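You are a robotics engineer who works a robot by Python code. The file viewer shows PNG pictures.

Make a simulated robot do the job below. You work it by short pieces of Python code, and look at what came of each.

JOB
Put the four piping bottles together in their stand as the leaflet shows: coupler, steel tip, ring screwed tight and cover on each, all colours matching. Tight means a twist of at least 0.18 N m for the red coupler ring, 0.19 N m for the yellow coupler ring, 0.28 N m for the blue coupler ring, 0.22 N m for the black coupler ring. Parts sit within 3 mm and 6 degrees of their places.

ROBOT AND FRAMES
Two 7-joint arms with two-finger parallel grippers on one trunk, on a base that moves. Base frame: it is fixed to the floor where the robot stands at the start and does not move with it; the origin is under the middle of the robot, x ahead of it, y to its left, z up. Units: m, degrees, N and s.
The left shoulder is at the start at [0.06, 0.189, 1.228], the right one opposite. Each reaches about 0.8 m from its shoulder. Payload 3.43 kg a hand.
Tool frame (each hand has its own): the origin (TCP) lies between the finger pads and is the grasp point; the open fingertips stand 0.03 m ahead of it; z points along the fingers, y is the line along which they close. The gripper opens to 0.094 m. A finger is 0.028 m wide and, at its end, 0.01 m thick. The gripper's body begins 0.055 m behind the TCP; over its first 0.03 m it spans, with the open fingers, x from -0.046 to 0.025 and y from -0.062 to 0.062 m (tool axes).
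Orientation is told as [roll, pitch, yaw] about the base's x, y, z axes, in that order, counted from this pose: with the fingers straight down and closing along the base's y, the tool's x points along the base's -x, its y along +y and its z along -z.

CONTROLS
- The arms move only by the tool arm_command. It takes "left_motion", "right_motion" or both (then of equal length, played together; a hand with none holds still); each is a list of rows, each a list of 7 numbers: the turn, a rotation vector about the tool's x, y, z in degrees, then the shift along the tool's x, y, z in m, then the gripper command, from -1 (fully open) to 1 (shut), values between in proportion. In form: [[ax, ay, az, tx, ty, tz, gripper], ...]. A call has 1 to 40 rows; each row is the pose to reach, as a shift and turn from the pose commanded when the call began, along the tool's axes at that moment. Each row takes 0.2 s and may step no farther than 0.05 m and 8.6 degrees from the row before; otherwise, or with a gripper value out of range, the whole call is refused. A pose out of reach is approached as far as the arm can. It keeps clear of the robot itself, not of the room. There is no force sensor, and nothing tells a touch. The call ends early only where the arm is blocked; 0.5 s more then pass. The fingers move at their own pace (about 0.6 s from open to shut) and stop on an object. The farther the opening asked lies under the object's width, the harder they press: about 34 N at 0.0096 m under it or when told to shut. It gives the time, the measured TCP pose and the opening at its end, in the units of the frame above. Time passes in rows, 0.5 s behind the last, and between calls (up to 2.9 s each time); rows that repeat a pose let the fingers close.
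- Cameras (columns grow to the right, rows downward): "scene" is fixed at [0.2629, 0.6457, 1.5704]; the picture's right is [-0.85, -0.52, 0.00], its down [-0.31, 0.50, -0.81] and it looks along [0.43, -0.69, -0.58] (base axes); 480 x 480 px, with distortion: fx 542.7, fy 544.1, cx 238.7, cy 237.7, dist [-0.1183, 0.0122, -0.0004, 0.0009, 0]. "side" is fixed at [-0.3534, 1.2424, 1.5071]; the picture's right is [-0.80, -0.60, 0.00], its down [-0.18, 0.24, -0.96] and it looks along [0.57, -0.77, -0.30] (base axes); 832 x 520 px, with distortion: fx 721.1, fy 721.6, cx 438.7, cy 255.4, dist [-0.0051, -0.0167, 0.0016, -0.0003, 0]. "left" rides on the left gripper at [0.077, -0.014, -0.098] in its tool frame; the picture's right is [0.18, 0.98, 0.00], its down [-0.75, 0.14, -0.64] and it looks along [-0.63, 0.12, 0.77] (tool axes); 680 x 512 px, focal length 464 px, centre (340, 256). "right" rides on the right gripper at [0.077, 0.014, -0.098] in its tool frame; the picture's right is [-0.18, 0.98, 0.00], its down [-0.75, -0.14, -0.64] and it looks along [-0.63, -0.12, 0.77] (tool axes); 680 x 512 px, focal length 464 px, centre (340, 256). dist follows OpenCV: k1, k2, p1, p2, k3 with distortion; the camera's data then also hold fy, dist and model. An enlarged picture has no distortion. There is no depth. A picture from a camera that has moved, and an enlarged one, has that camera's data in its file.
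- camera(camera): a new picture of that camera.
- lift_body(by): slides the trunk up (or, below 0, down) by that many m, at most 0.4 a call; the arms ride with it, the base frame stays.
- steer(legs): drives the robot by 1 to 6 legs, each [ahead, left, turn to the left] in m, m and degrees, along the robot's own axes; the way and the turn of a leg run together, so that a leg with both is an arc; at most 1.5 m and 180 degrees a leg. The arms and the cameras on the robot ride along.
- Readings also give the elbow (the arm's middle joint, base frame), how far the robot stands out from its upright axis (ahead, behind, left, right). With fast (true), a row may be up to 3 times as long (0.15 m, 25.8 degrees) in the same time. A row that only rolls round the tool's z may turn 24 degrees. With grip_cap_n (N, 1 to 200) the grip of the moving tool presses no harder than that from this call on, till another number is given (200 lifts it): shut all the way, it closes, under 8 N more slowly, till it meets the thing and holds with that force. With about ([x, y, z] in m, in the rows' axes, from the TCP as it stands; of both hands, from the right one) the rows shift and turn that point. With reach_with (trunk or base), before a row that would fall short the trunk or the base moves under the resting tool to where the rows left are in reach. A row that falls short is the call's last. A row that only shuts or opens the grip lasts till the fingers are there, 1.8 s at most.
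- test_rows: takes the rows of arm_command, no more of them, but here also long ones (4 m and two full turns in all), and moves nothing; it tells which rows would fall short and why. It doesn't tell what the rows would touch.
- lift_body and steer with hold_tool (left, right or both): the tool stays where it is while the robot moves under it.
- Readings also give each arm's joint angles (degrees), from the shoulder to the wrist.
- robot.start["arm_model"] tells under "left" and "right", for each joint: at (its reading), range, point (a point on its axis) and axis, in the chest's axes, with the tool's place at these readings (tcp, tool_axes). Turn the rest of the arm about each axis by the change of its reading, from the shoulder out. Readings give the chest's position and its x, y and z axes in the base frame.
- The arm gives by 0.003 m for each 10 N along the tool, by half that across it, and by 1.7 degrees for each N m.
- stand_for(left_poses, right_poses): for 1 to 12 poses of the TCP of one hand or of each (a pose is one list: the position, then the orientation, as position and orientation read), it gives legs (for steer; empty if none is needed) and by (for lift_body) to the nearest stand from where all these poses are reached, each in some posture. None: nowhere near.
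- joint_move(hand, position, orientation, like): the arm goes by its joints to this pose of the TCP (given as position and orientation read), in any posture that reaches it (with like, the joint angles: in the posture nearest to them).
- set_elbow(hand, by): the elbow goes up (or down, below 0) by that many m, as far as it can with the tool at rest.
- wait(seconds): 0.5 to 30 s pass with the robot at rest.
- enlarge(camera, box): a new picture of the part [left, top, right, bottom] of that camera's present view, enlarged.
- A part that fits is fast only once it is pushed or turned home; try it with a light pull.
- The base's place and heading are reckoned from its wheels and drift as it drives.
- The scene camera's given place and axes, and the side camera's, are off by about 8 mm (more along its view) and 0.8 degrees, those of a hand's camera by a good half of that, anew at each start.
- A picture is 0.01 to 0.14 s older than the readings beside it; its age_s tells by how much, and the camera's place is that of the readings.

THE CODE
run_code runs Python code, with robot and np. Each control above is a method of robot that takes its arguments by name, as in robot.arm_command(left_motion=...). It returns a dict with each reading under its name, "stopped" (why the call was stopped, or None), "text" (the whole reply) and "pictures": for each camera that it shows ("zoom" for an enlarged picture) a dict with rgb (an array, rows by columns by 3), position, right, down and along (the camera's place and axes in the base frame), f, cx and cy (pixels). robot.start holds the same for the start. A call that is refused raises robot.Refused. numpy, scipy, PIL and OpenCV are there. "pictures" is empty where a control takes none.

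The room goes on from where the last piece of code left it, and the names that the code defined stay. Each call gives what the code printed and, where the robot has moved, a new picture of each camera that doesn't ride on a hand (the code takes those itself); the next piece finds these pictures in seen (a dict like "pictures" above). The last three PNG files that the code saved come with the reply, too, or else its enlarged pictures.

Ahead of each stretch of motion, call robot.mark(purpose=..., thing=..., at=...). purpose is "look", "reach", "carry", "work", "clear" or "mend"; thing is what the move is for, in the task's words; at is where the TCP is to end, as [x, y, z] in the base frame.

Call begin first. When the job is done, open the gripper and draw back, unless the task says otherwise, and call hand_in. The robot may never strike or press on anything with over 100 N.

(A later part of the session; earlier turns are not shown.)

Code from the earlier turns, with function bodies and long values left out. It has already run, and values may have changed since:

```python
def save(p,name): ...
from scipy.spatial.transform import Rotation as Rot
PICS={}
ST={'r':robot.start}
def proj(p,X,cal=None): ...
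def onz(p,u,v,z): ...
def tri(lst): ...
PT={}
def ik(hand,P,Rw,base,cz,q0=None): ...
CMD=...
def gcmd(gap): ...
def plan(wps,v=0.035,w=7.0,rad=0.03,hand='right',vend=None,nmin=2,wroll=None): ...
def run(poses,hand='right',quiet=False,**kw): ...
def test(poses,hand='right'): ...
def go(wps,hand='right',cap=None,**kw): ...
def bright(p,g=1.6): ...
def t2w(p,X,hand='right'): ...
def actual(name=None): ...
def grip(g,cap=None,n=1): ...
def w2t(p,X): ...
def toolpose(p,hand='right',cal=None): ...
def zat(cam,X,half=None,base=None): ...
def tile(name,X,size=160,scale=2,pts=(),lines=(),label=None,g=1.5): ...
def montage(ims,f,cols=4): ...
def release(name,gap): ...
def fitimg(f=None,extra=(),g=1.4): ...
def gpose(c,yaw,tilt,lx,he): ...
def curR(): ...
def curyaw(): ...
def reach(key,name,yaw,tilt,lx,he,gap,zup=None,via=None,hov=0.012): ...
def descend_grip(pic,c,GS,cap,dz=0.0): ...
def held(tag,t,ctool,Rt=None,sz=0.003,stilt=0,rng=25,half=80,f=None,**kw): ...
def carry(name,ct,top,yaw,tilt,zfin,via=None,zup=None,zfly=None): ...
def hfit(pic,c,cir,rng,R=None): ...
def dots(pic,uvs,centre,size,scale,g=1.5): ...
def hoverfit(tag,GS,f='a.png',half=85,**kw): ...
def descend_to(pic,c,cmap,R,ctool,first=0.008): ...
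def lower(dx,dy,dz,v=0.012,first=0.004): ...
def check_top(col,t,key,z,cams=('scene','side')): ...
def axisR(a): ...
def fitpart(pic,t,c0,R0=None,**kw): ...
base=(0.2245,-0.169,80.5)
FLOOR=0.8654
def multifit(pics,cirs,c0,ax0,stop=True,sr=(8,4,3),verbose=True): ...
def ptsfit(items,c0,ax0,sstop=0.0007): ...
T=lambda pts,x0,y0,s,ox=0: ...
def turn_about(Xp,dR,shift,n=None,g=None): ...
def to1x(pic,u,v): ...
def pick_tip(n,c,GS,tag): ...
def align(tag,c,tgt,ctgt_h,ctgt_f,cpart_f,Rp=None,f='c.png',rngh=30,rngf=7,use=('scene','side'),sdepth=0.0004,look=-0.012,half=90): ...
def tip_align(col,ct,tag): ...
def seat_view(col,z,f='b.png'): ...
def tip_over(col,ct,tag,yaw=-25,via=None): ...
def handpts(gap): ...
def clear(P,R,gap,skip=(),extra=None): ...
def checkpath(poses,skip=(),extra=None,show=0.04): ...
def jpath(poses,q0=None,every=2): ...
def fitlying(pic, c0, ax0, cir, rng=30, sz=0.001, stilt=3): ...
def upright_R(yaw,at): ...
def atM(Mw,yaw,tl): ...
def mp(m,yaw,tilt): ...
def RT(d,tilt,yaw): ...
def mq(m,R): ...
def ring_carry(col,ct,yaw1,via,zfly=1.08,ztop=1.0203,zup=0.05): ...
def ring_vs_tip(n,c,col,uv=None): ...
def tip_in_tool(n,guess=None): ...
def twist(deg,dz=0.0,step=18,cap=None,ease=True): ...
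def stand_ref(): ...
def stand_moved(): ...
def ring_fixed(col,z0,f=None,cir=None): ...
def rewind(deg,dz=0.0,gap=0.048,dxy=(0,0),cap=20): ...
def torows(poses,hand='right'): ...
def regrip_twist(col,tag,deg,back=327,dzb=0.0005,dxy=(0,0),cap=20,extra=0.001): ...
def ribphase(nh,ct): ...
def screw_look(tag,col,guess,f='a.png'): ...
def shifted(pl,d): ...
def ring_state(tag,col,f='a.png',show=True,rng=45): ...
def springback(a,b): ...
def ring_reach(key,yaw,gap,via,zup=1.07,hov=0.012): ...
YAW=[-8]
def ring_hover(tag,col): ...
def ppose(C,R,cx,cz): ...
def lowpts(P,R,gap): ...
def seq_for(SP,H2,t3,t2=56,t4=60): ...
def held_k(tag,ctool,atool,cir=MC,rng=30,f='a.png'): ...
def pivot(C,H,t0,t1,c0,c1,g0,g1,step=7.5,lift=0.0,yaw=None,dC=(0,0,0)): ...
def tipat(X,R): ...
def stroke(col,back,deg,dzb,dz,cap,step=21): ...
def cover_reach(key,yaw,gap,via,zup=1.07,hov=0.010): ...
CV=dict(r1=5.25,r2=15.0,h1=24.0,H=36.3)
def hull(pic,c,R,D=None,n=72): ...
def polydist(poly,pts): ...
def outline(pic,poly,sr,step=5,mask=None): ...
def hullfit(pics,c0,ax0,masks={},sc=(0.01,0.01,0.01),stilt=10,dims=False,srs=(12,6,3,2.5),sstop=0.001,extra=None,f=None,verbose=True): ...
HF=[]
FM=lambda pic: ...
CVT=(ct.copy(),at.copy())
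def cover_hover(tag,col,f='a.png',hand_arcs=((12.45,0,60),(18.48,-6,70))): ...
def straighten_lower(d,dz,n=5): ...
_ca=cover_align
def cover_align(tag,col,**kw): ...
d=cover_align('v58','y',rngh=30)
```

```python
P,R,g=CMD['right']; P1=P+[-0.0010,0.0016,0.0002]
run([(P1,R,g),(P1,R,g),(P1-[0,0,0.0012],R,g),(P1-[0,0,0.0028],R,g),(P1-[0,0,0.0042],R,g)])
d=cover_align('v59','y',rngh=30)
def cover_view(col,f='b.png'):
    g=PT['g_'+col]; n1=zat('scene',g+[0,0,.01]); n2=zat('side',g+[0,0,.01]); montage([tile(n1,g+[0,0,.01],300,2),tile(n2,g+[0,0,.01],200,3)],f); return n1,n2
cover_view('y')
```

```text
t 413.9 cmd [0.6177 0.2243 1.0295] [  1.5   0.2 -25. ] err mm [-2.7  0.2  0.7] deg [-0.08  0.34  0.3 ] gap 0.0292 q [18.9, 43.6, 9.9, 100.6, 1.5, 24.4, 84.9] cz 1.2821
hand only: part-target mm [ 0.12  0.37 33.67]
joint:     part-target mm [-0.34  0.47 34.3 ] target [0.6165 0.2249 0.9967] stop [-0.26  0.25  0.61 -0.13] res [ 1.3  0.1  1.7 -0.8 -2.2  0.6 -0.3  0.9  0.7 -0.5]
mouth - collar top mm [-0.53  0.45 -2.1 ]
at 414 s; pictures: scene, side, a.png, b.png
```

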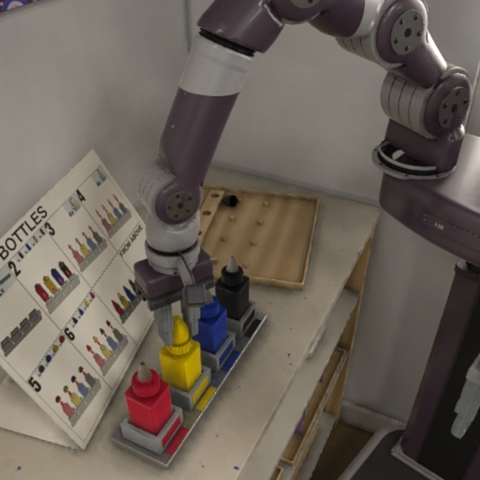

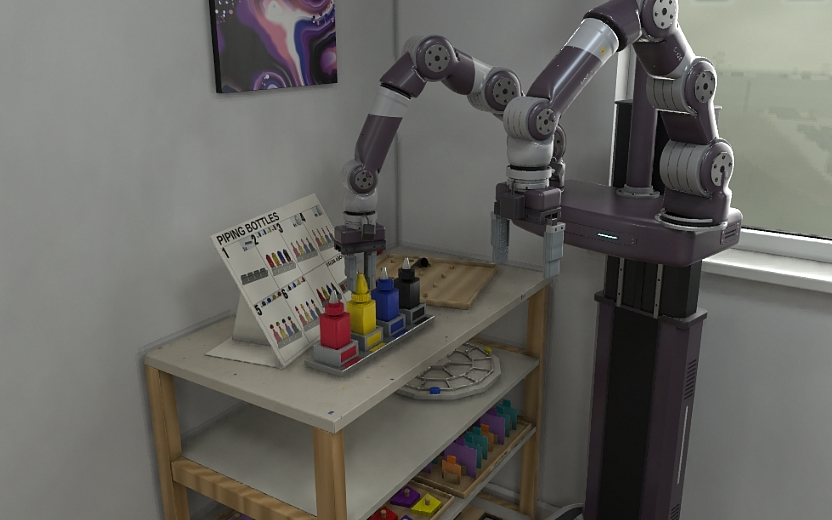

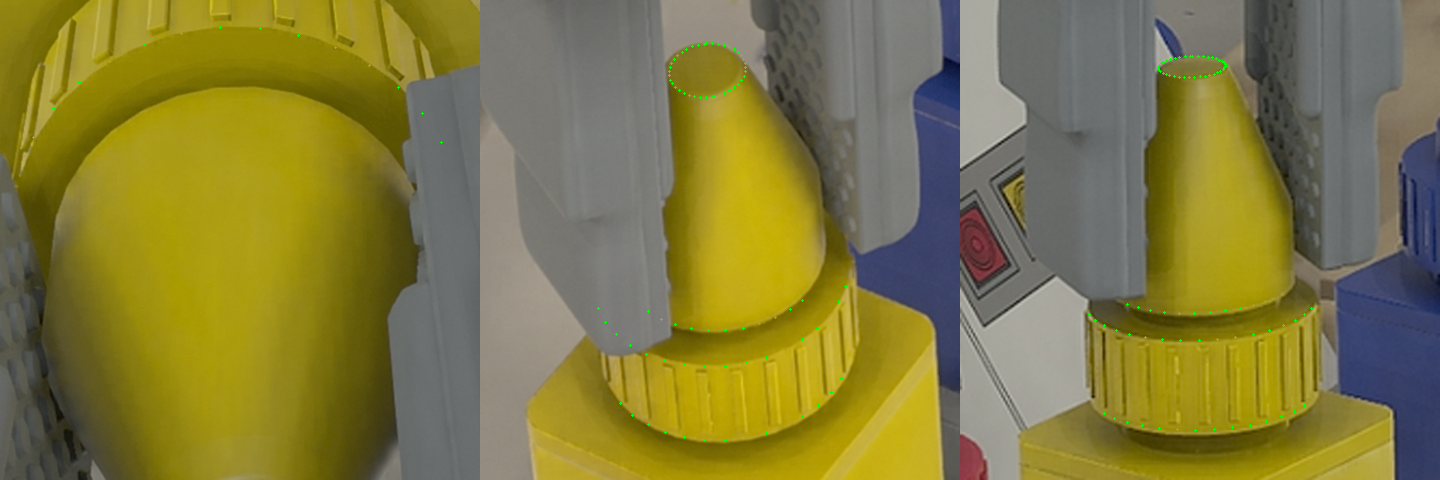

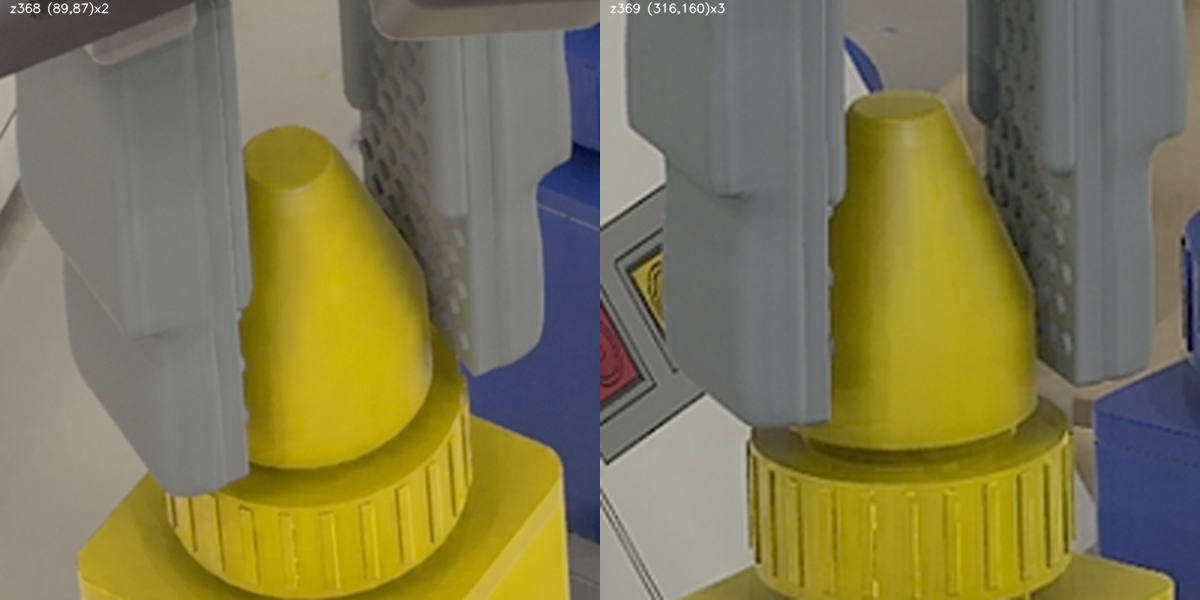

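```python
P,R,g=CMD['right']; robot.mark(purpose='work',thing='yellow cover (press home)',at=[float(P[0]),float(P[1]),float(P[2]-0.0036)])
run([(P+[0.0002*s,-0.0002*s,-0.0082*s],R,g) for s in (0.2,0.45,0.7,0.9,1)])
def cover_in_tool(tag):
    actual(tag); ct,at=CVT; Pa,Ra=toolpose(tag); top=t2w(tag,ct); n=zat('right',top-Ra@at*0.02,100,tag)
    c=fitpart(n,'cv',top,axisR(Ra@at),rng=25,sz=0.0001,sr0=3,cir=[(5.35,0,178)],verbose=False); print('cover top moved in the picture px',(proj(n,c)-proj(n,top)).round(1),'(about 12 px a mm)')
cover_in_tool('v60'); d=cover_align('v60','y',rngh=30); cover_view('y')
```

```text
t 415.0 cmd [0.6179 0.2241 1.0213] [  1.5   0.2 -25. ] err mm [-5.  -0.3  6.2] deg [0.28 0.4  0.4 ] gap 0.0292 q [19.0, 44.2, 10.1, 100.3, 1.8, 23.9, 84.6] cz 1.2838
cover top moved in the picture px [1.3 1. ] (about 12 px a mm)
hand only: part-target mm [-0.31  0.26 31.09]
joint:     part-target mm [-0.51  0.35 31.48] target [0.6165 0.2253 0.9967] stop [-0.53 -0.04  0.46 -0.07] res [ 0.3 -0.2  0.9 -0.9 -0.4  0.5 -1.   0.9  0.1 -0.1]
mouth - collar top mm [-0.66  0.55 -4.92]
at 415 s; pictures: scene, side, a.png, b.png
```

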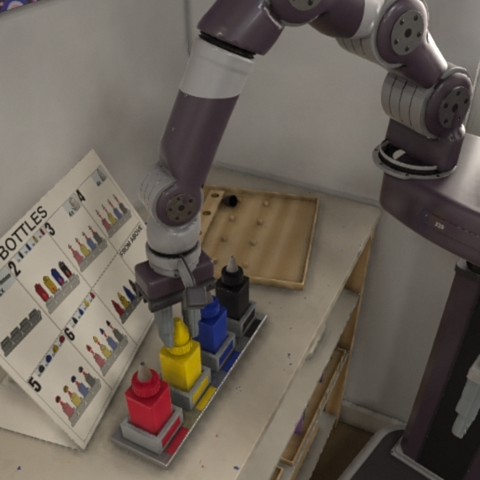

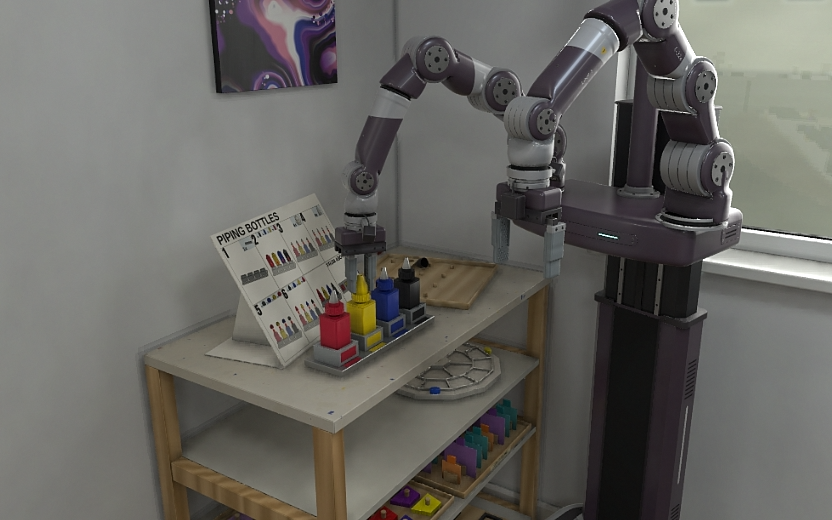

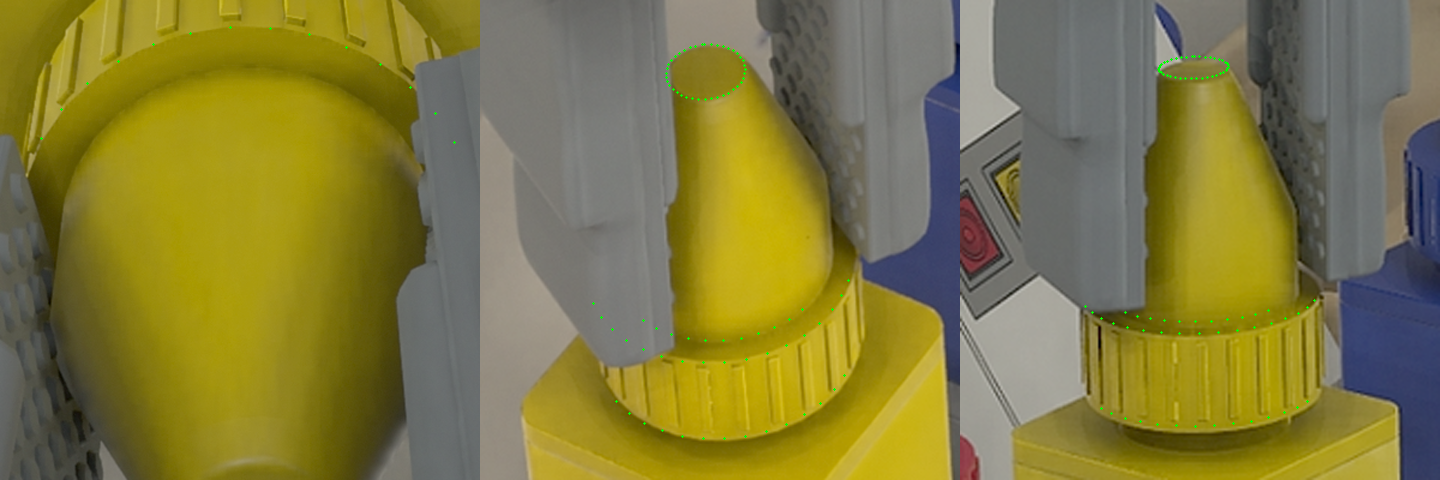

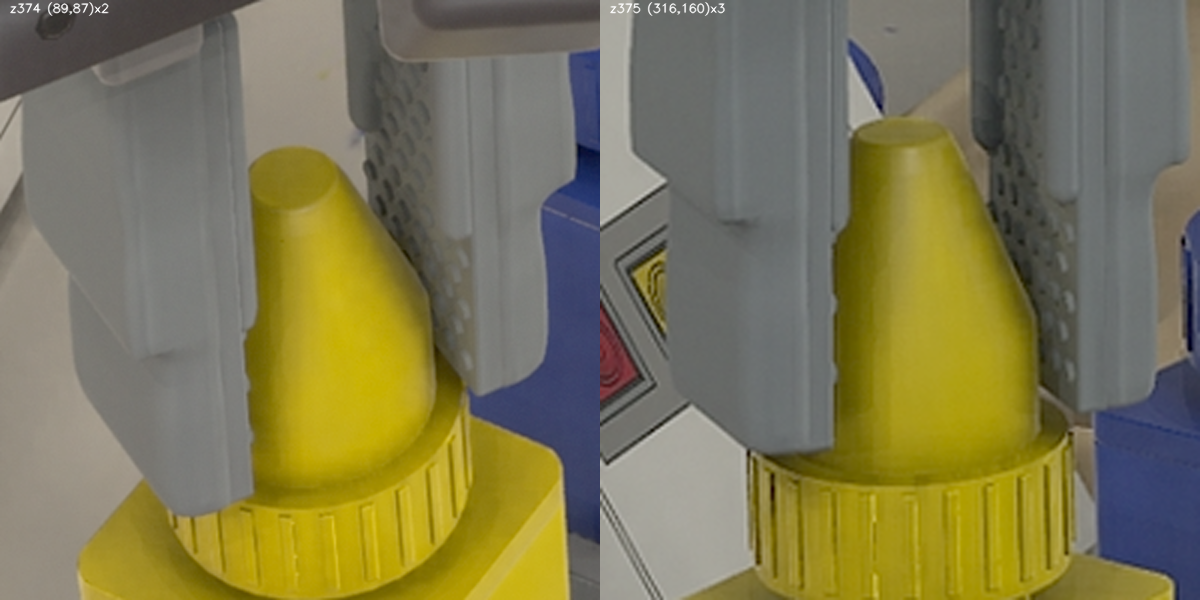

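```python
P,R,g=CMD['right']; robot.mark(purpose='work',thing='yellow cover (light pull to try it)',at=[float(P[0]),float(P[1]),float(P[2]+0.009)])
run([(P+[0,0,0.009*s],R,g) for s in (0.35,0.7,0.92,1)])
cover_view('y')
```

```text
t 416.2 cmd [0.6179 0.2241 1.0303] [  1.5   0.2 -25. ] err mm [-3.7  0.7  0.2] deg [-0.03  0.21 -0.  ] gap 0.0292 q [18.9, 43.5, 9.9, 100.5, 1.3, 24.5, 85.5] cz 1.282
at 416 s; pictures: scene, side, b.png
```

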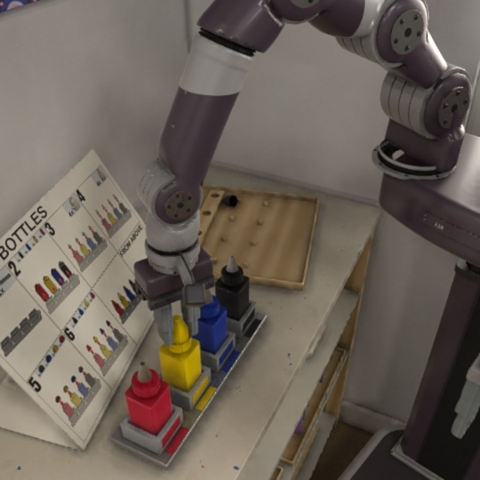

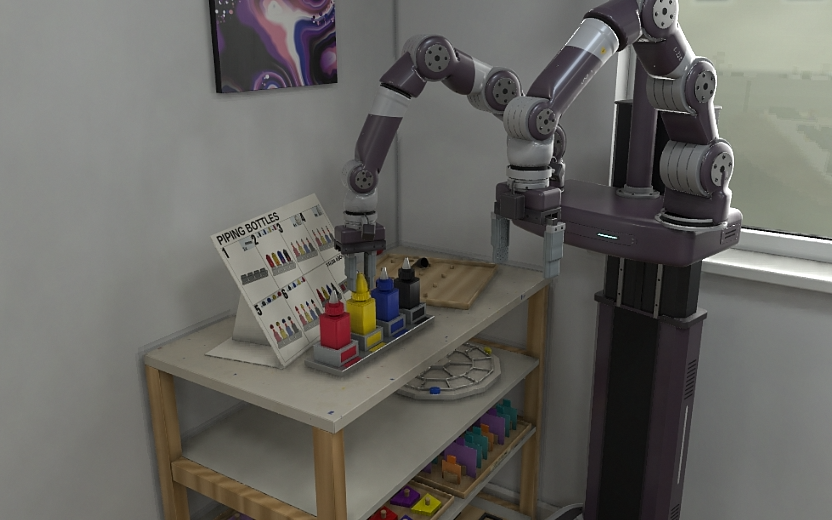

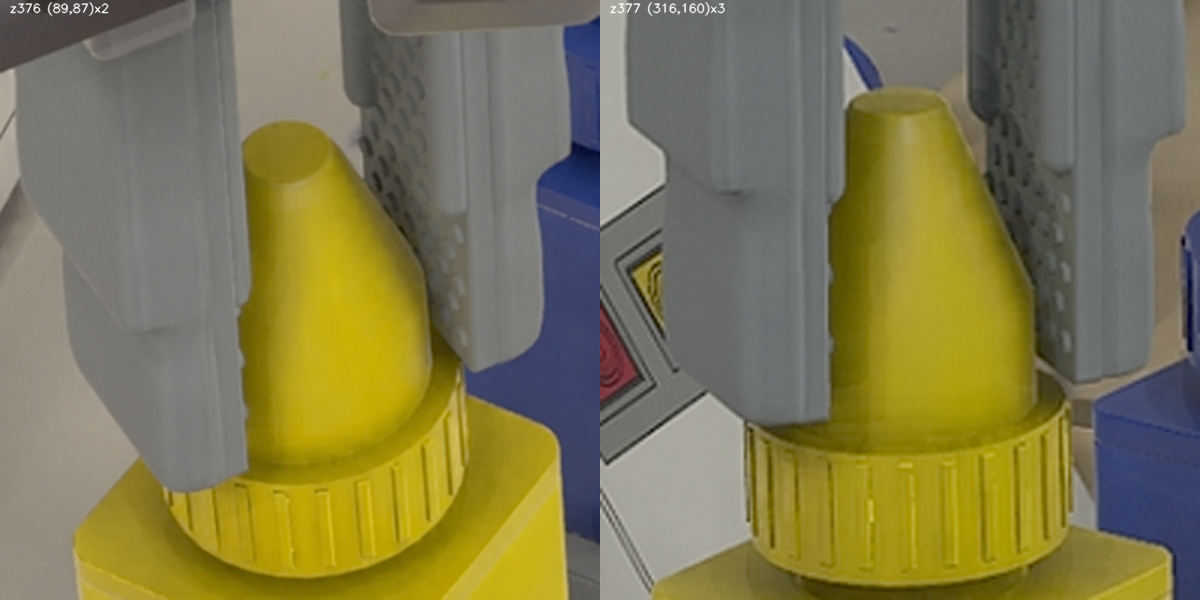

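```python
P,R,g=CMD['right']; run([(P-[0,0,0.0055*s],R,g) for s in (0.4,0.8,1)])
release('yellow cover',0.042)
Xk=np.array([0.858,-0.272,0.878]); n1=zat('scene',Xk,22); n2=zat('side',Xk,40)
Xr=np.array([1.053,-0.30,0.872]); n3=zat('scene',Xr,22); n4=zat('side',Xr,40)
Xb=np.array([0.935,-0.085,0.872]); n5=zat('scene',Xb,25); n6=zat('side',Xb,45)
print(n1,n2,n3,n4,n5,n6)
montage([bright(PICS[n1],1.8),bright(PICS[n2],1.8)],'a.png'); montage([bright(PICS[n3],1.4),bright(PICS[n4],1.4)],'b.png'); montage([bright(PICS[n5],1.4),bright(PICS[n6],1.4)],'c.png')
```

```text
t 416.9 cmd [0.6179 0.2241 1.0248] [  1.5   0.2 -25. ] err mm [-2.6  0.5  1.5] deg [-0.2   0.07 -0.2 ] gap 0.0292 q [18.8, 44.1, 10.1, 100.2, 0.8, 24.3, 86.2] cz 1.2821
t 417.5 cmd [0.6179 0.2241 1.0248] [  1.5   0.2 -25. ] err mm [-3.5  0.9 -0.8] deg [-0.25  0.2  -0.  ] gap 0.0419 q [18.8, 44.3, 10.2, 100.1, 0.8, 24.1, 86.1] cz 1.2819
z378 z379 z380 z381 z382 z383
at 418 s; pictures: scene, side, a.png, b.png, c.png
```

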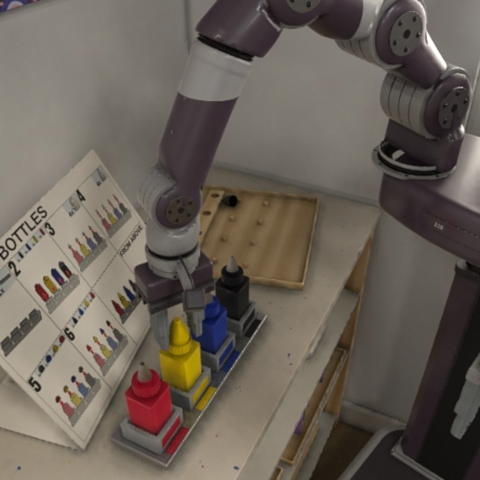

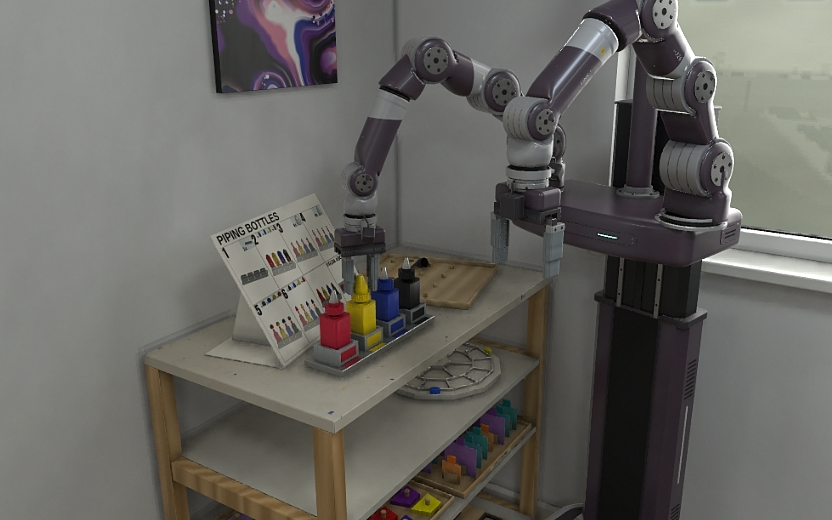

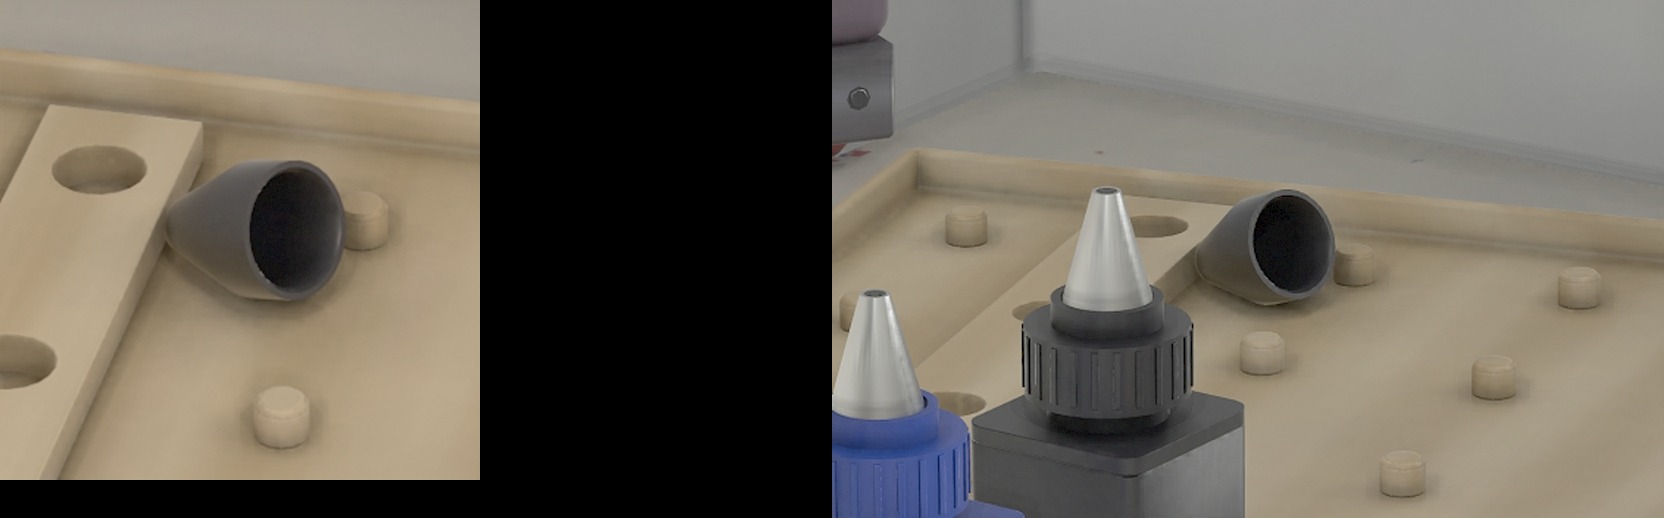

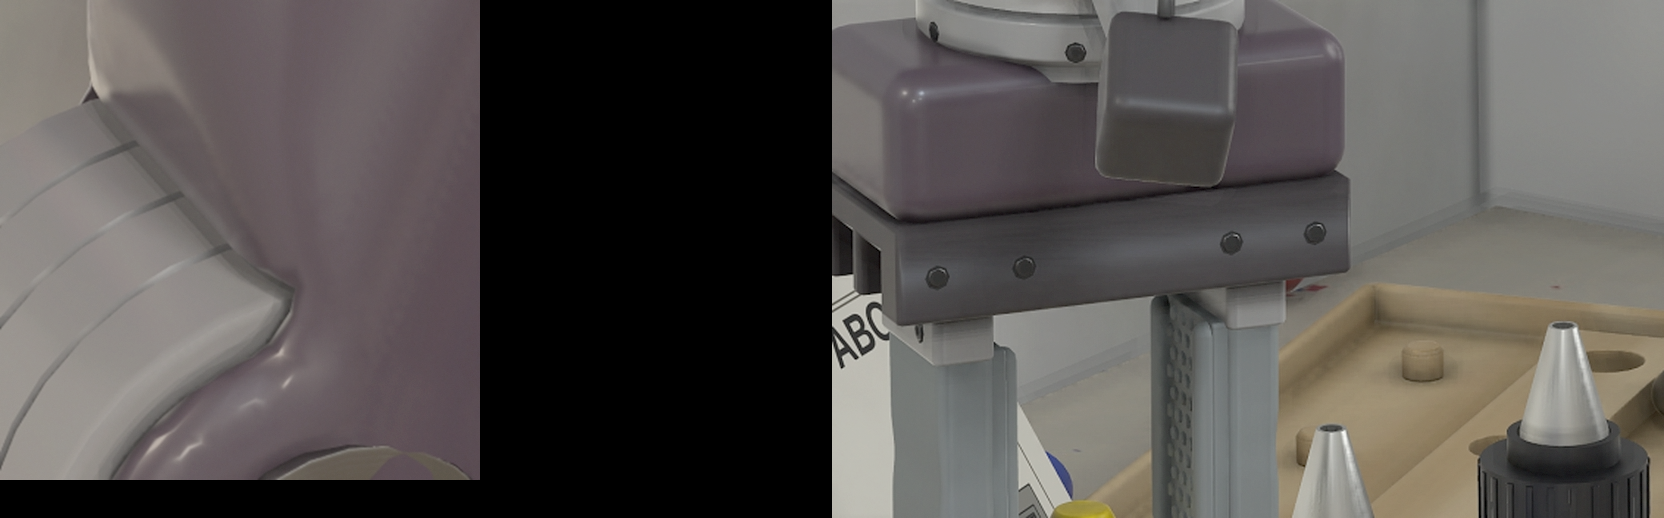

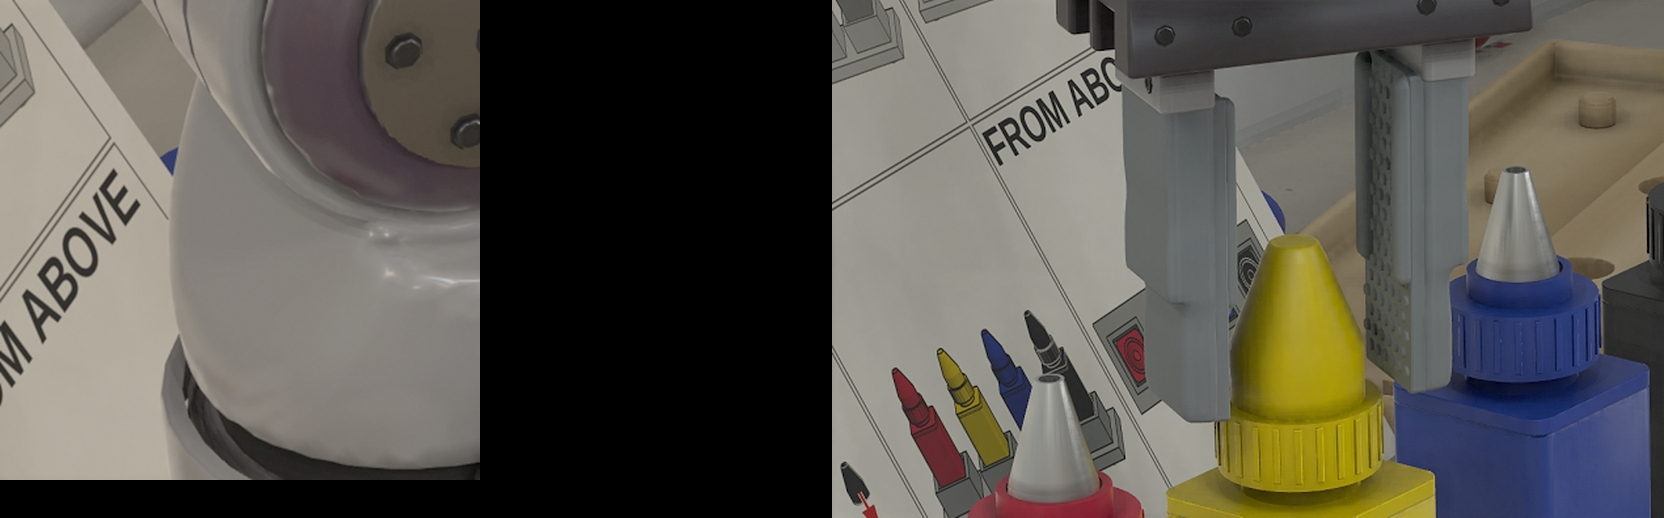

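```python
sp=[(292,160),(262,180),(247,225),(260,280),(290,299),(325,283),(345,232),(328,180)]; dp=[(457,190),(428,205),(417,245),(432,285),(462,300),(490,285),(503,247),(488,205)]
a0=np.array([0.927,0,-0.375]); c,Rr,_=ptsfit([('z378',15.05,-36.4,sp),('z379',15.05,-36.4,dp)],np.array([0.843,-0.272,0.884])+a0*0.0364,a0)
def lie(zs):
    # lying on its cone: both circles touch the surface
    def ex(c,R):
        a=R[:,2]; h=np.sqrt(1-a[2]**2); return [(c[2]-CV['r1']/1000*h-zs)/0.0004,(c[2]-a[2]*CV['h1']/1000-CV['r2']/1000*h-zs)/0.0004]
    return ex
c,Rr=hullfit(['z378','z379'],c,Rr[:,2],srs=(6,4,3,2.5),extra=lie(FLOOR),stilt=5); KC=(c.copy(),Rr[:,2].copy()); imsk=list(HF[0])
print('heading',np.degrees(np.arctan2(Rr[1,2],Rr[0,2])),'dip',np.degrees(np.arcsin(-Rr[2,2])))
for uv in [(365,207),(282,402)]: print('peg',onz('z378',*uv,0.8734))
for uv in [(203,123),(62,470)]: print('strip edge',onz('z378',*uv,0.8746))
a0=np.array([0.08,0.92,-0.38]); c,Rr=hullfit(['rc1'],np.array([1.055,-0.284,0.865]),a0,srs=(30,14,6,3,2.5),sc=(0.003,0.01,0.002)); RC_=(c.copy(),Rr[:,2].copy()); imsr=list(HF[0])
montage(imsk+imsr,'a.png')
```

```text
c [ 0.8781 -0.2781  0.8714] axis [ 0.9316 -0.1435 -0.3339] stop [0. 0. 0.] rms 1.48
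top [ 0.8772 -0.2773  0.871 ] axis [ 0.923 -0.139 -0.359] mouth [ 0.8437 -0.2723  0.8841] stop [0. 0. 0.] {'z378': 0.46, 'z379': 0.39} 
heading -8.535148099631758 dip 21.0548825319061
peg [ 0.8452 -0.3029  0.8734]
peg [ 0.8183 -0.2277  0.8734]
strip edge [ 0.8942 -0.3119  0.8746]
strip edge [ 0.8418 -0.1803  0.8746]
top [ 1.0528 -0.2827  0.8645] axis [-0.042  0.922 -0.384] mouth [ 1.0543 -0.3162  0.8785] stop [-0.  0.  0.] {'rc1': 0.49}
at 418 s; pictures: a.png
```

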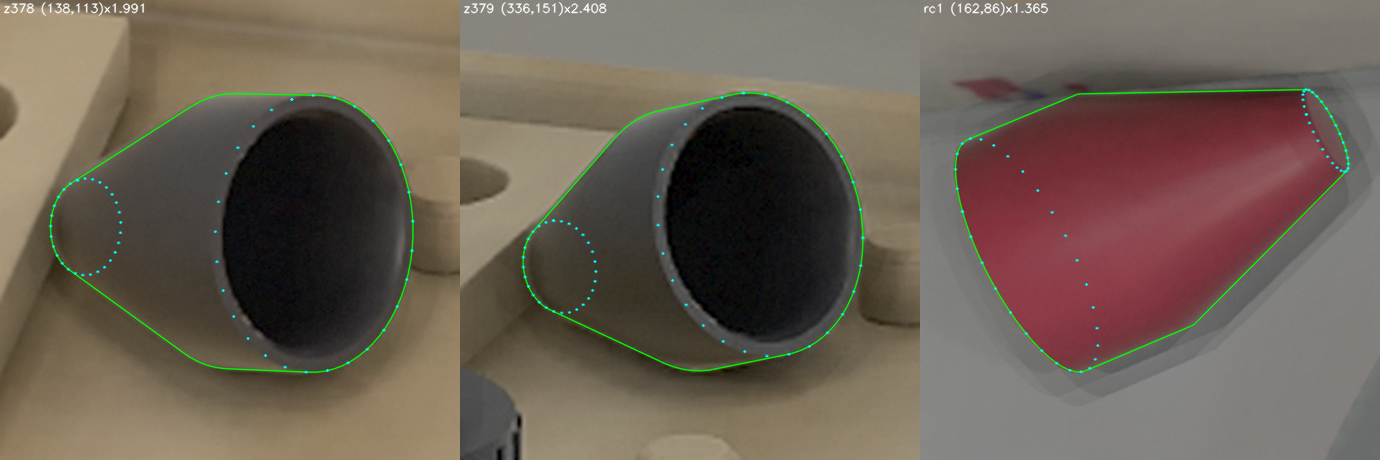

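```python
cz=ST['r']['chest position'][2]; print(cz,ST['r']['trunk travel left (down, up)'])
def scan(P,R,cz,q0s):
    out=[]
    for q0 in q0s:
        q,e=ik('right',P,R,base,cz,np.array(q0,float))
        if e<1: out.append(q.round(0))
    return out
for col in 'kbr':
    for lean in (100,108):
        for h in (-30,-15,0,15,30):
            R=RT(h,lean,h+180); M=PT['g_'+col]+[0,0,-0.006]; P=M+[0,0,0.0055]+R[:,0]*0.014-R[:,2]*0.024
            qs=scan(P,R,cz,[[-15,70,57,75,92,-100,-150],[-30,90,85,70,100,-90,-130]])
            cl=clear(P,R,0.03,skip=col); print(col,lean,h,[list(map(int,q)) for q in qs],{k:round(v*1000) for k,v in cl.items() if v<0.03})
```

```text
1.2819 [-0.857, 0.133]
k 100 -30 [[-7, 97, -12, 104, 118, -96, -172], [-7, 97, -12, 104, 118, -96, -172]] {'b': 2}
k 100 -15 [[-11, 69, 45, 77, 108, -96, -169], [-11, 65, 55, 70, 108, -97, -171]] {'b': 24}
k 100 0 [[-14, 66, 56, 79, 98, -98, -159], [-14, 62, 62, 74, 97, -98, -161]] {}
k 100 15 [[-13, 67, 61, 83, 85, -105, -149], [-13, 63, 67, 78, 84, -104, -151]] {}
k 100 30 [] {}
k 108 -30 [] {'b': 0}
k 108 -15 [[-10, 76, 45, 70, 108, -105, -169], [-10, 72, 54, 62, 108, -106, -172]] {'b': 21}
k 108 0 [[-12, 73, 54, 73, 99, -106, -159], [-12, 70, 61, 67, 98, -106, -162]] {'b': 30}
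k 108 15 [[-10, 74, 60, 76, 87, -113, -149], [-10, 71, 66, 71, 86, -112, -151]] {}
k 108 30 [] {}
b 100 -30 [] {'y': 2}
b 100 -15 [] {'y': 24}
b 100 0 [[-14, 72, 38, 78, 96, -99, -172], [-14, 72, 39, 77, 96, -99, -172]] {}
b 100 15 [[-13, 66, 52, 78, 82, -103, -163], [-13, 63, 60, 72, 82, -102, -166]] {}
b 100 30 [[-7, 67, 57, 82, 64, -113, -156], [-7, 63, 64, 77, 64, -112, -158]] {'k': 19}
b 108 -30 [] {'y': 0}
b 108 -15 [] {'y': 20}
b 108 0 [[-13, 80, 35, 72, 96, -107, -172], [-13, 80, 35, 72, 96, -107, -172]] {'y': 30}
b 108 15 [[-12, 74, 50, 71, 83, -111, -164], [-12, 71, 58, 65, 82, -110, -166]] {'k': 28}
b 108 30 [[-5, 61, 85, 48, 60, -115, -168], [-5, 61, 85, 48, 60, -115, -168]] {'k': 16}
r 100 -30 [] {}
r 100 -15 [] {}
r 100 0 [] {}
r 100 15 [] {}
r 100 30 [] {'y': 19}
r 108 -30 [] {}
r 108 -15 [] {}
r 108 0 [] {}
r 108 15 [] {'y': 28}
r 108 30 [] {'y': 16}
at 418 s; pictures: none, as the robot has not moved
```

```python
top,a=KC; M=top-a*0.0364; hd=np.degrees(np.arctan2(a[1],a[0]))
def cover_grip(M,a,beta,edge,depth,cam_point=True):
    """beta: lean of the hand's back toward the point; edge: finger edge this far from the mouth along the axis; depth: fingertip this far past the axis at the skirt's end"""
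    hd=np.degrees(np.arctan2(a[1],a[0])); R=RT(hd,-beta,hd+180 if cam_point else hd); sg=1 if cam_point else -1
    at=R.T@a; A=np.array([-sg*0.014,0,0]); mt=A-at*edge; zs=[(mt+at*s)[2] for s in (edge,0.013)]; mt[2]+=0.0315-depth-max(zs)
    return M-R@mt,R,mt,at
Pg,Rg,mt,at=cover_grip(M,a,2,0.006,0.003); print(Pg,mt*1000,at); lowpts(Pg,Rg,0.038)
for q0 in ([97,60,20,70,0,28,-170],[97,70,-10,90,-20,28,-170],[100,50,80,40,20,28,-170],[97,60,20,70,0,28,170]):
    q,e=ik('right',Pg,Rg,base,cz,np.array(q0,float)); print(q.round(0),round(e,2))
def reach_to(Ph,Rg,yaw1,via,gap,zup=1.08,last=0.05,H=None,tilt=0):
    P,R,g=CMD['right']; y0=YAW[0]
    pts=[np.r_[P[:2],zup]]+[np.array(v) for v in via]+[Ph+[0,0,last],Ph]
    L=np.cumsum([np.linalg.norm(b-a) for a,b in zip([P]+pts[:-1],pts)]); fr=np.clip((L-L[0]*0.6)/(L[-2]+0.02-L[0]*0.6),0,1)
    wps=[(p,RT(H or 0,tilt*f,y0+(yaw1-y0)*f),gcmd(gap) if i>0 else None) for i,(p,f) in enumerate(zip(pts,fr))]; wps[-1]=(Ph,Rg,None)
    return plan(wps,v=0.038,w=8.3,rad=0.035)
Ph=Pg+[0,0,0.03]
for yw in (hd+180,hd-180):
    pl=reach_to(Ph,Rg,yw,[(0.70,0.03,1.09),(0.79,-0.15,1.05)],0.039,zup=1.085,H=hd,tilt=-2); print(yw,len(pl)); test(pl+[(Pg,Rg,0)]); checkpath(pl)
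```

```text
[ 0.8639 -0.2753  0.9076] [-19.6712   0.      24.2558] [ 0.9452 -0.      0.3265]
  finger low [ 0.8739 -0.296   0.8756] body low [ 0.8977 -0.2318  0.9617] [ 0.025 -0.048 -0.055] {'table': 16, 'trayparts': 60}
[  95.   79.  -12.   88.  -13.   26. -172.] 17.95
[  95.   79.  -12.   88.  -13.   26. -172.] 17.95
[  95.   79.  -12.   88.  -13.   26. -172.] 17.95
[ 97.  53.  58.  27.  -0.  44. 172.] 0.57
171.46485190036825 27
right hand would fall short: row 25, 26, 27, 28 (row 25: joint 7 at its end (1 is at the shoulder); short by 0.027 m and 8.0 degrees; another posture of the arm reaches the last pose; with reach_with the robot looks for a place from which the rows are in reach)
clear mm {'r': (33, 0), 'y': (1, 0), 'b': (22, 4), 'k': (33, 9)} rows 27
-188.53514809963175 24
every row is in reach
clear mm {'r': (33, 0), 'y': (1, 0), 'b': (22, 3), 'k': (28, 7)} rows 24
at 418 s; pictures: scene, side
```

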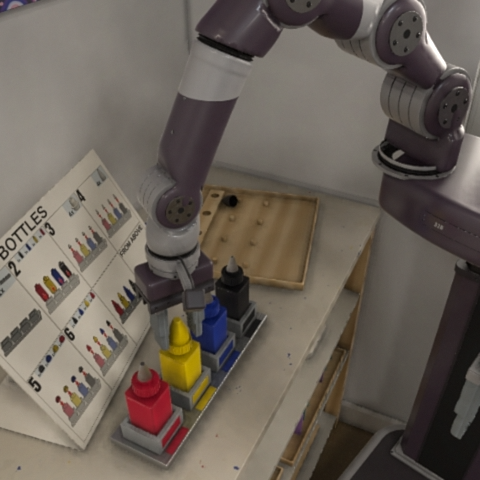

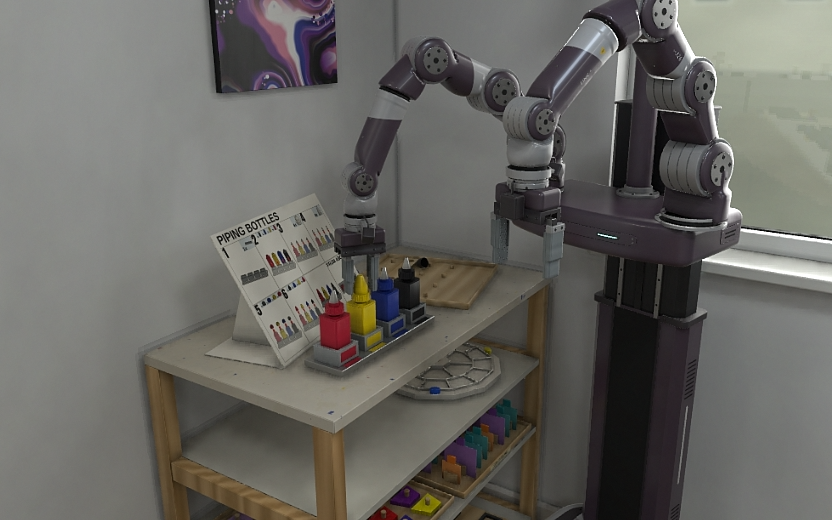

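```python
best=None
mk={'kr1':lambda u,v:np.hypot((u-321)/152,(v-229)/123)>1 and v>345-0.28*u+8,'z305':lambda u,v:np.hypot((u-362)/200,(v-291+0.17*(u-362))/108)>1 and v>300,'z178':lambda u,v:(u<40+290/1.5) and v<37+225/1.5 and u>40+(140+(v*1.5-37*1.5-190)*0.72)/1.5+3}
for hd0 in (130,):
    a0=np.array([np.cos(np.radians(hd0))*0.927,np.sin(np.radians(hd0))*0.927,-0.375])
    Mtop=tri([('kr1',310,468),('z305',211,454)]); print('corner',Mtop)
    up=np.array([a0[0]*0.404,a0[1]*0.404,0.927]); M0=Mtop-up*0.015
    c,Rr=hullfit(['kr1','z305','z178'],M0+a0*0.0364,a0,masks=mk,srs=(30,14,6,3,2.5),extra=lie(0.860),stilt=30,sstop=0.0015,f='a.png')
    print('heading',np.degrees(np.arctan2(Rr[1,2],Rr[0,2])))
BC=(c.copy(),Rr[:,2].copy())
```

```text
corner [ 0.9573 -0.0858  0.8879]
top [ 0.9296 -0.0672  0.8646] axis [-0.544  0.753 -0.37 ] mouth [ 0.9494 -0.0946  0.8781] stop [-2.6 -1.   1.9] {'kr1': 1.06, 'z305': 0.16, 'z178': 0.21} 
heading 125.81935882075423
at 418 s; pictures: a.png
```

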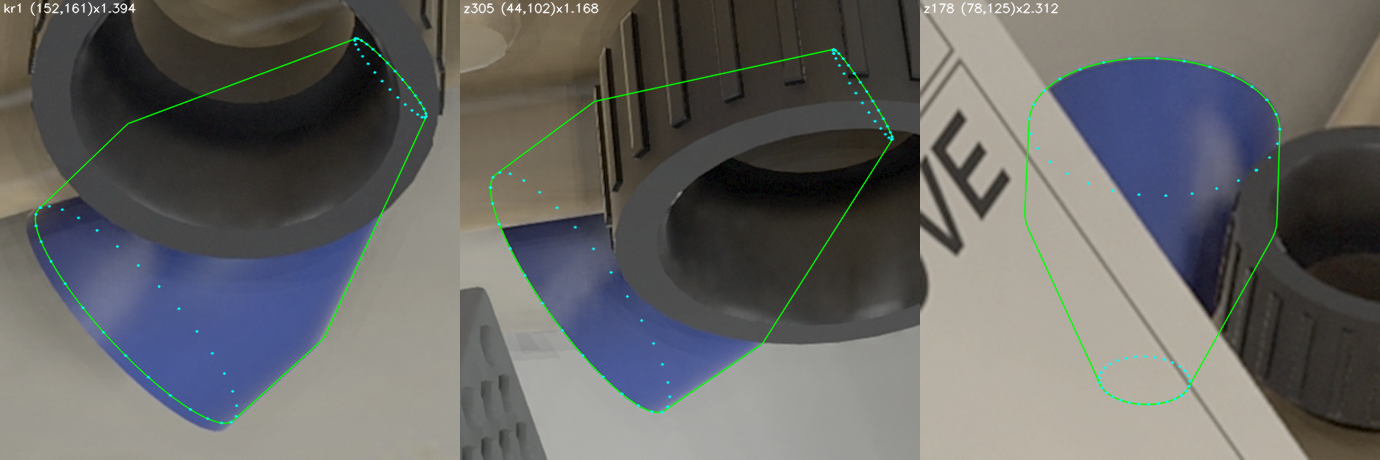

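```python
top,a=KC; M=top-a*0.0364; hd=np.degrees(np.arctan2(a[1],a[0]))
Pg,Rg,mt,at=cover_grip(M,a,2,0.006,0.003); Ph=Pg+[0,0,0.030]
pl=reach_to(Ph,Rg,hd-180,[(0.70,0.03,1.09),(0.79,-0.15,1.05)],0.039,zup=1.085,H=hd,tilt=-2)
robot.mark(purpose='reach',thing='black cover',at=[float(v) for v in Pg])
run(pl); YAW[0]=hd-180
actual('v61'); n=zat('right',top-a*0.018,95,'v61')
c,Rr=hullfit([n],top,a,srs=(30,14,6,3,2.5),sc=(0.003,0.003,0.0015),stilt=3); save(HF[0][0],'a.png'); save(bright(PICS['v61'],1.5),'b.png')
print('heading',np.degrees(np.arctan2(Rr[1,2],Rr[0,2])),'dip',np.degrees(np.arcsin(-Rr[2,2])))
Xr=np.array([1.053,-0.30,0.872]); Xb=np.array([0.94,-0.082,0.872]); nr1=zat('scene',Xr,22); nr2=zat('side',Xr,40); nb1=zat('scene',Xb,25); print(nr1,nr2,nb1)
montage([tile(nr1,Xr,400,1.3),tile(nr2,Xr,260,2),tile(nb1,Xb,400,1.3)],'c.png')
```

```text
t 422.8 cmd [ 0.8639 -0.2753  0.9376] [  0.   -2.  171.5] err mm [-2.4 -1.9  0.9] deg [-0.37  0.26  0.05] gap 0.0389 q [97.4, 64.2, 9.7, 76.5, -1.1, 31.7, 172.7] cz 1.2826
top [ 0.8781 -0.2786  0.8728] axis [ 0.923 -0.163 -0.348] mouth [ 0.8445 -0.2726  0.8855] stop [ 0. -0. -0.] {'z384': 0.57} 
heading -10.020616164414802 dip 20.39089382729939
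z385 z386 z387
at 423 s; pictures: scene, side, a.png, b.png, c.png
```

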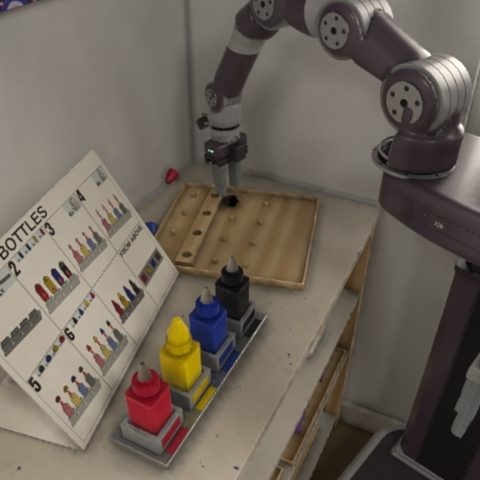

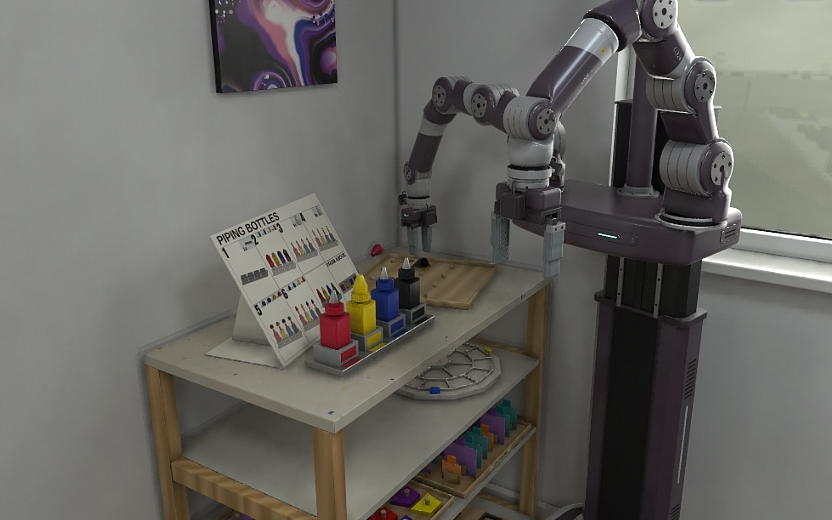

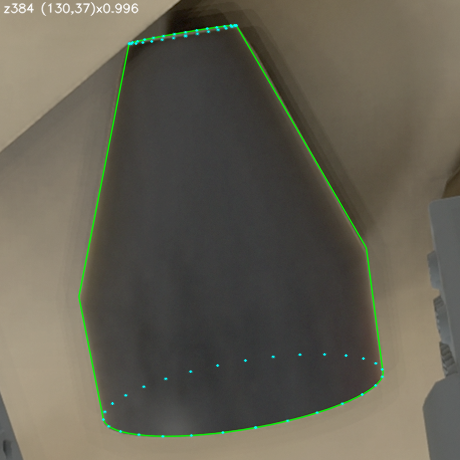

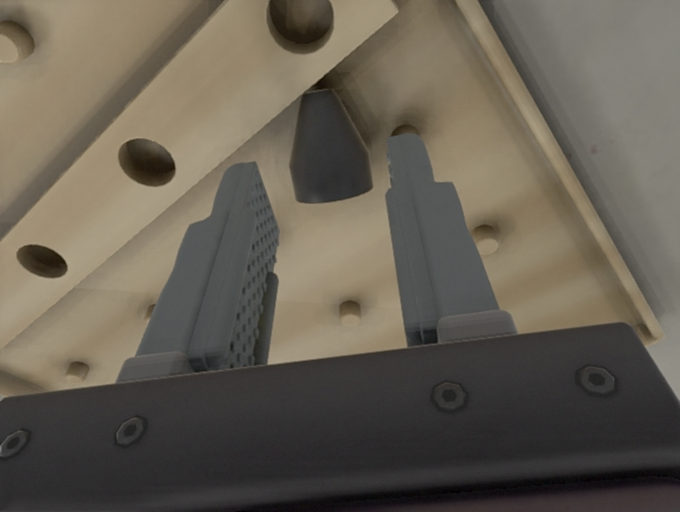

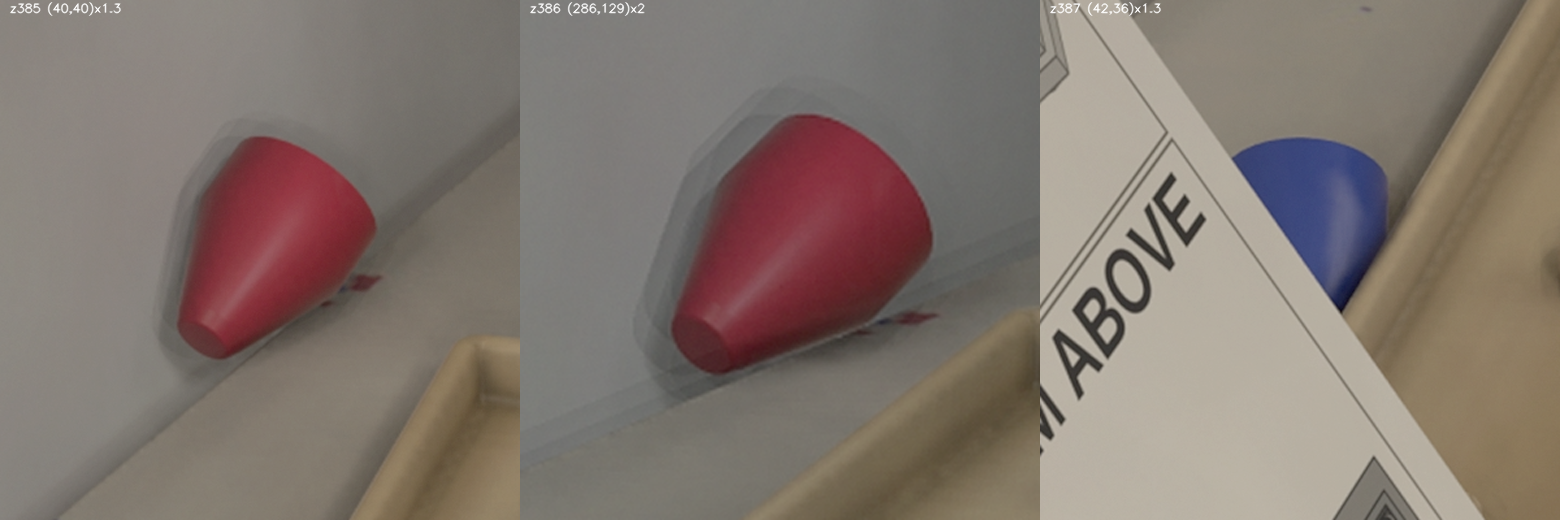

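```python
Mm=np.array([0.8440,-0.2726,0.8848]); Pa,Ra=toolpose(n); d=(Mm-Rg@mt)-Pa; print('move',d*1000)
Ptrue=Pa+(M-Mm); CMD['right'][0]=Ptrue.copy()
go([(Ptrue+[d[0],d[1],-0.008],None,None),(Ptrue+d,None,None)],v=0.012,rad=0.005)
grip(1.0,30)
def held_cv(tag,ct,at,f='a.png',srs=(25,12,6,3,2.5),mask=None,half=100,stilt=3):
    actual(tag); P,R=toolpose(tag); top=t2w(tag,ct); aw=R@at; n=zat('right',top-aw*0.018,half,tag)
    def ex(c,Rr): return [w2t(n,c-Rr[:,2]*0.030)[1]/0.0003]
    c,Rr=hullfit([n],top,aw,srs=srs,sc=(0.002,0.002,0.002),stilt=stilt,masks={n:mask} if mask else {},extra=ex,verbose=False); save(HF[0][0],f)
    ct=w2t(n,c); at=R.T@Rr[:,2]; print('top in tool',(ct*1000).round(2),'axis',at.round(3),'mouth',((ct-at*0.0364)*1000).round(2)); return ct,at,n
ct,at,n=held_cv('v62',mt+at*0.0364,at); save(bright(PICS[n],1.7),'b.png')
```

```text
move [  2.4034   0.9686 -30.546 ]
t 424.6 cmd [ 0.8639 -0.2753  0.9076] [  0.   -2.  171.5] err mm [-0.8  0.8 -0.6] deg [-0.27  0.24 -0.05] gap 0.0389 q [97.0, 69.3, 9.9, 72.5, -1.0, 30.3, 172.9] cz 1.2826
t 425.4 cmd [ 0.8639 -0.2753  0.9076] [  0.   -2.  171.5] err mm [-1.   0.9 -0.6] deg [-0.25  0.34  0.05] gap 0.0289 q [97.0, 69.3, 9.9, 72.5, -1.1, 30.5, 173.0] cz 1.2826
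top in tool [16.73  1.48 32.93] axis [0.962 0.042 0.268] mouth [-18.31  -0.04  23.17]
at 425 s; pictures: scene, side, a.png, b.png
```

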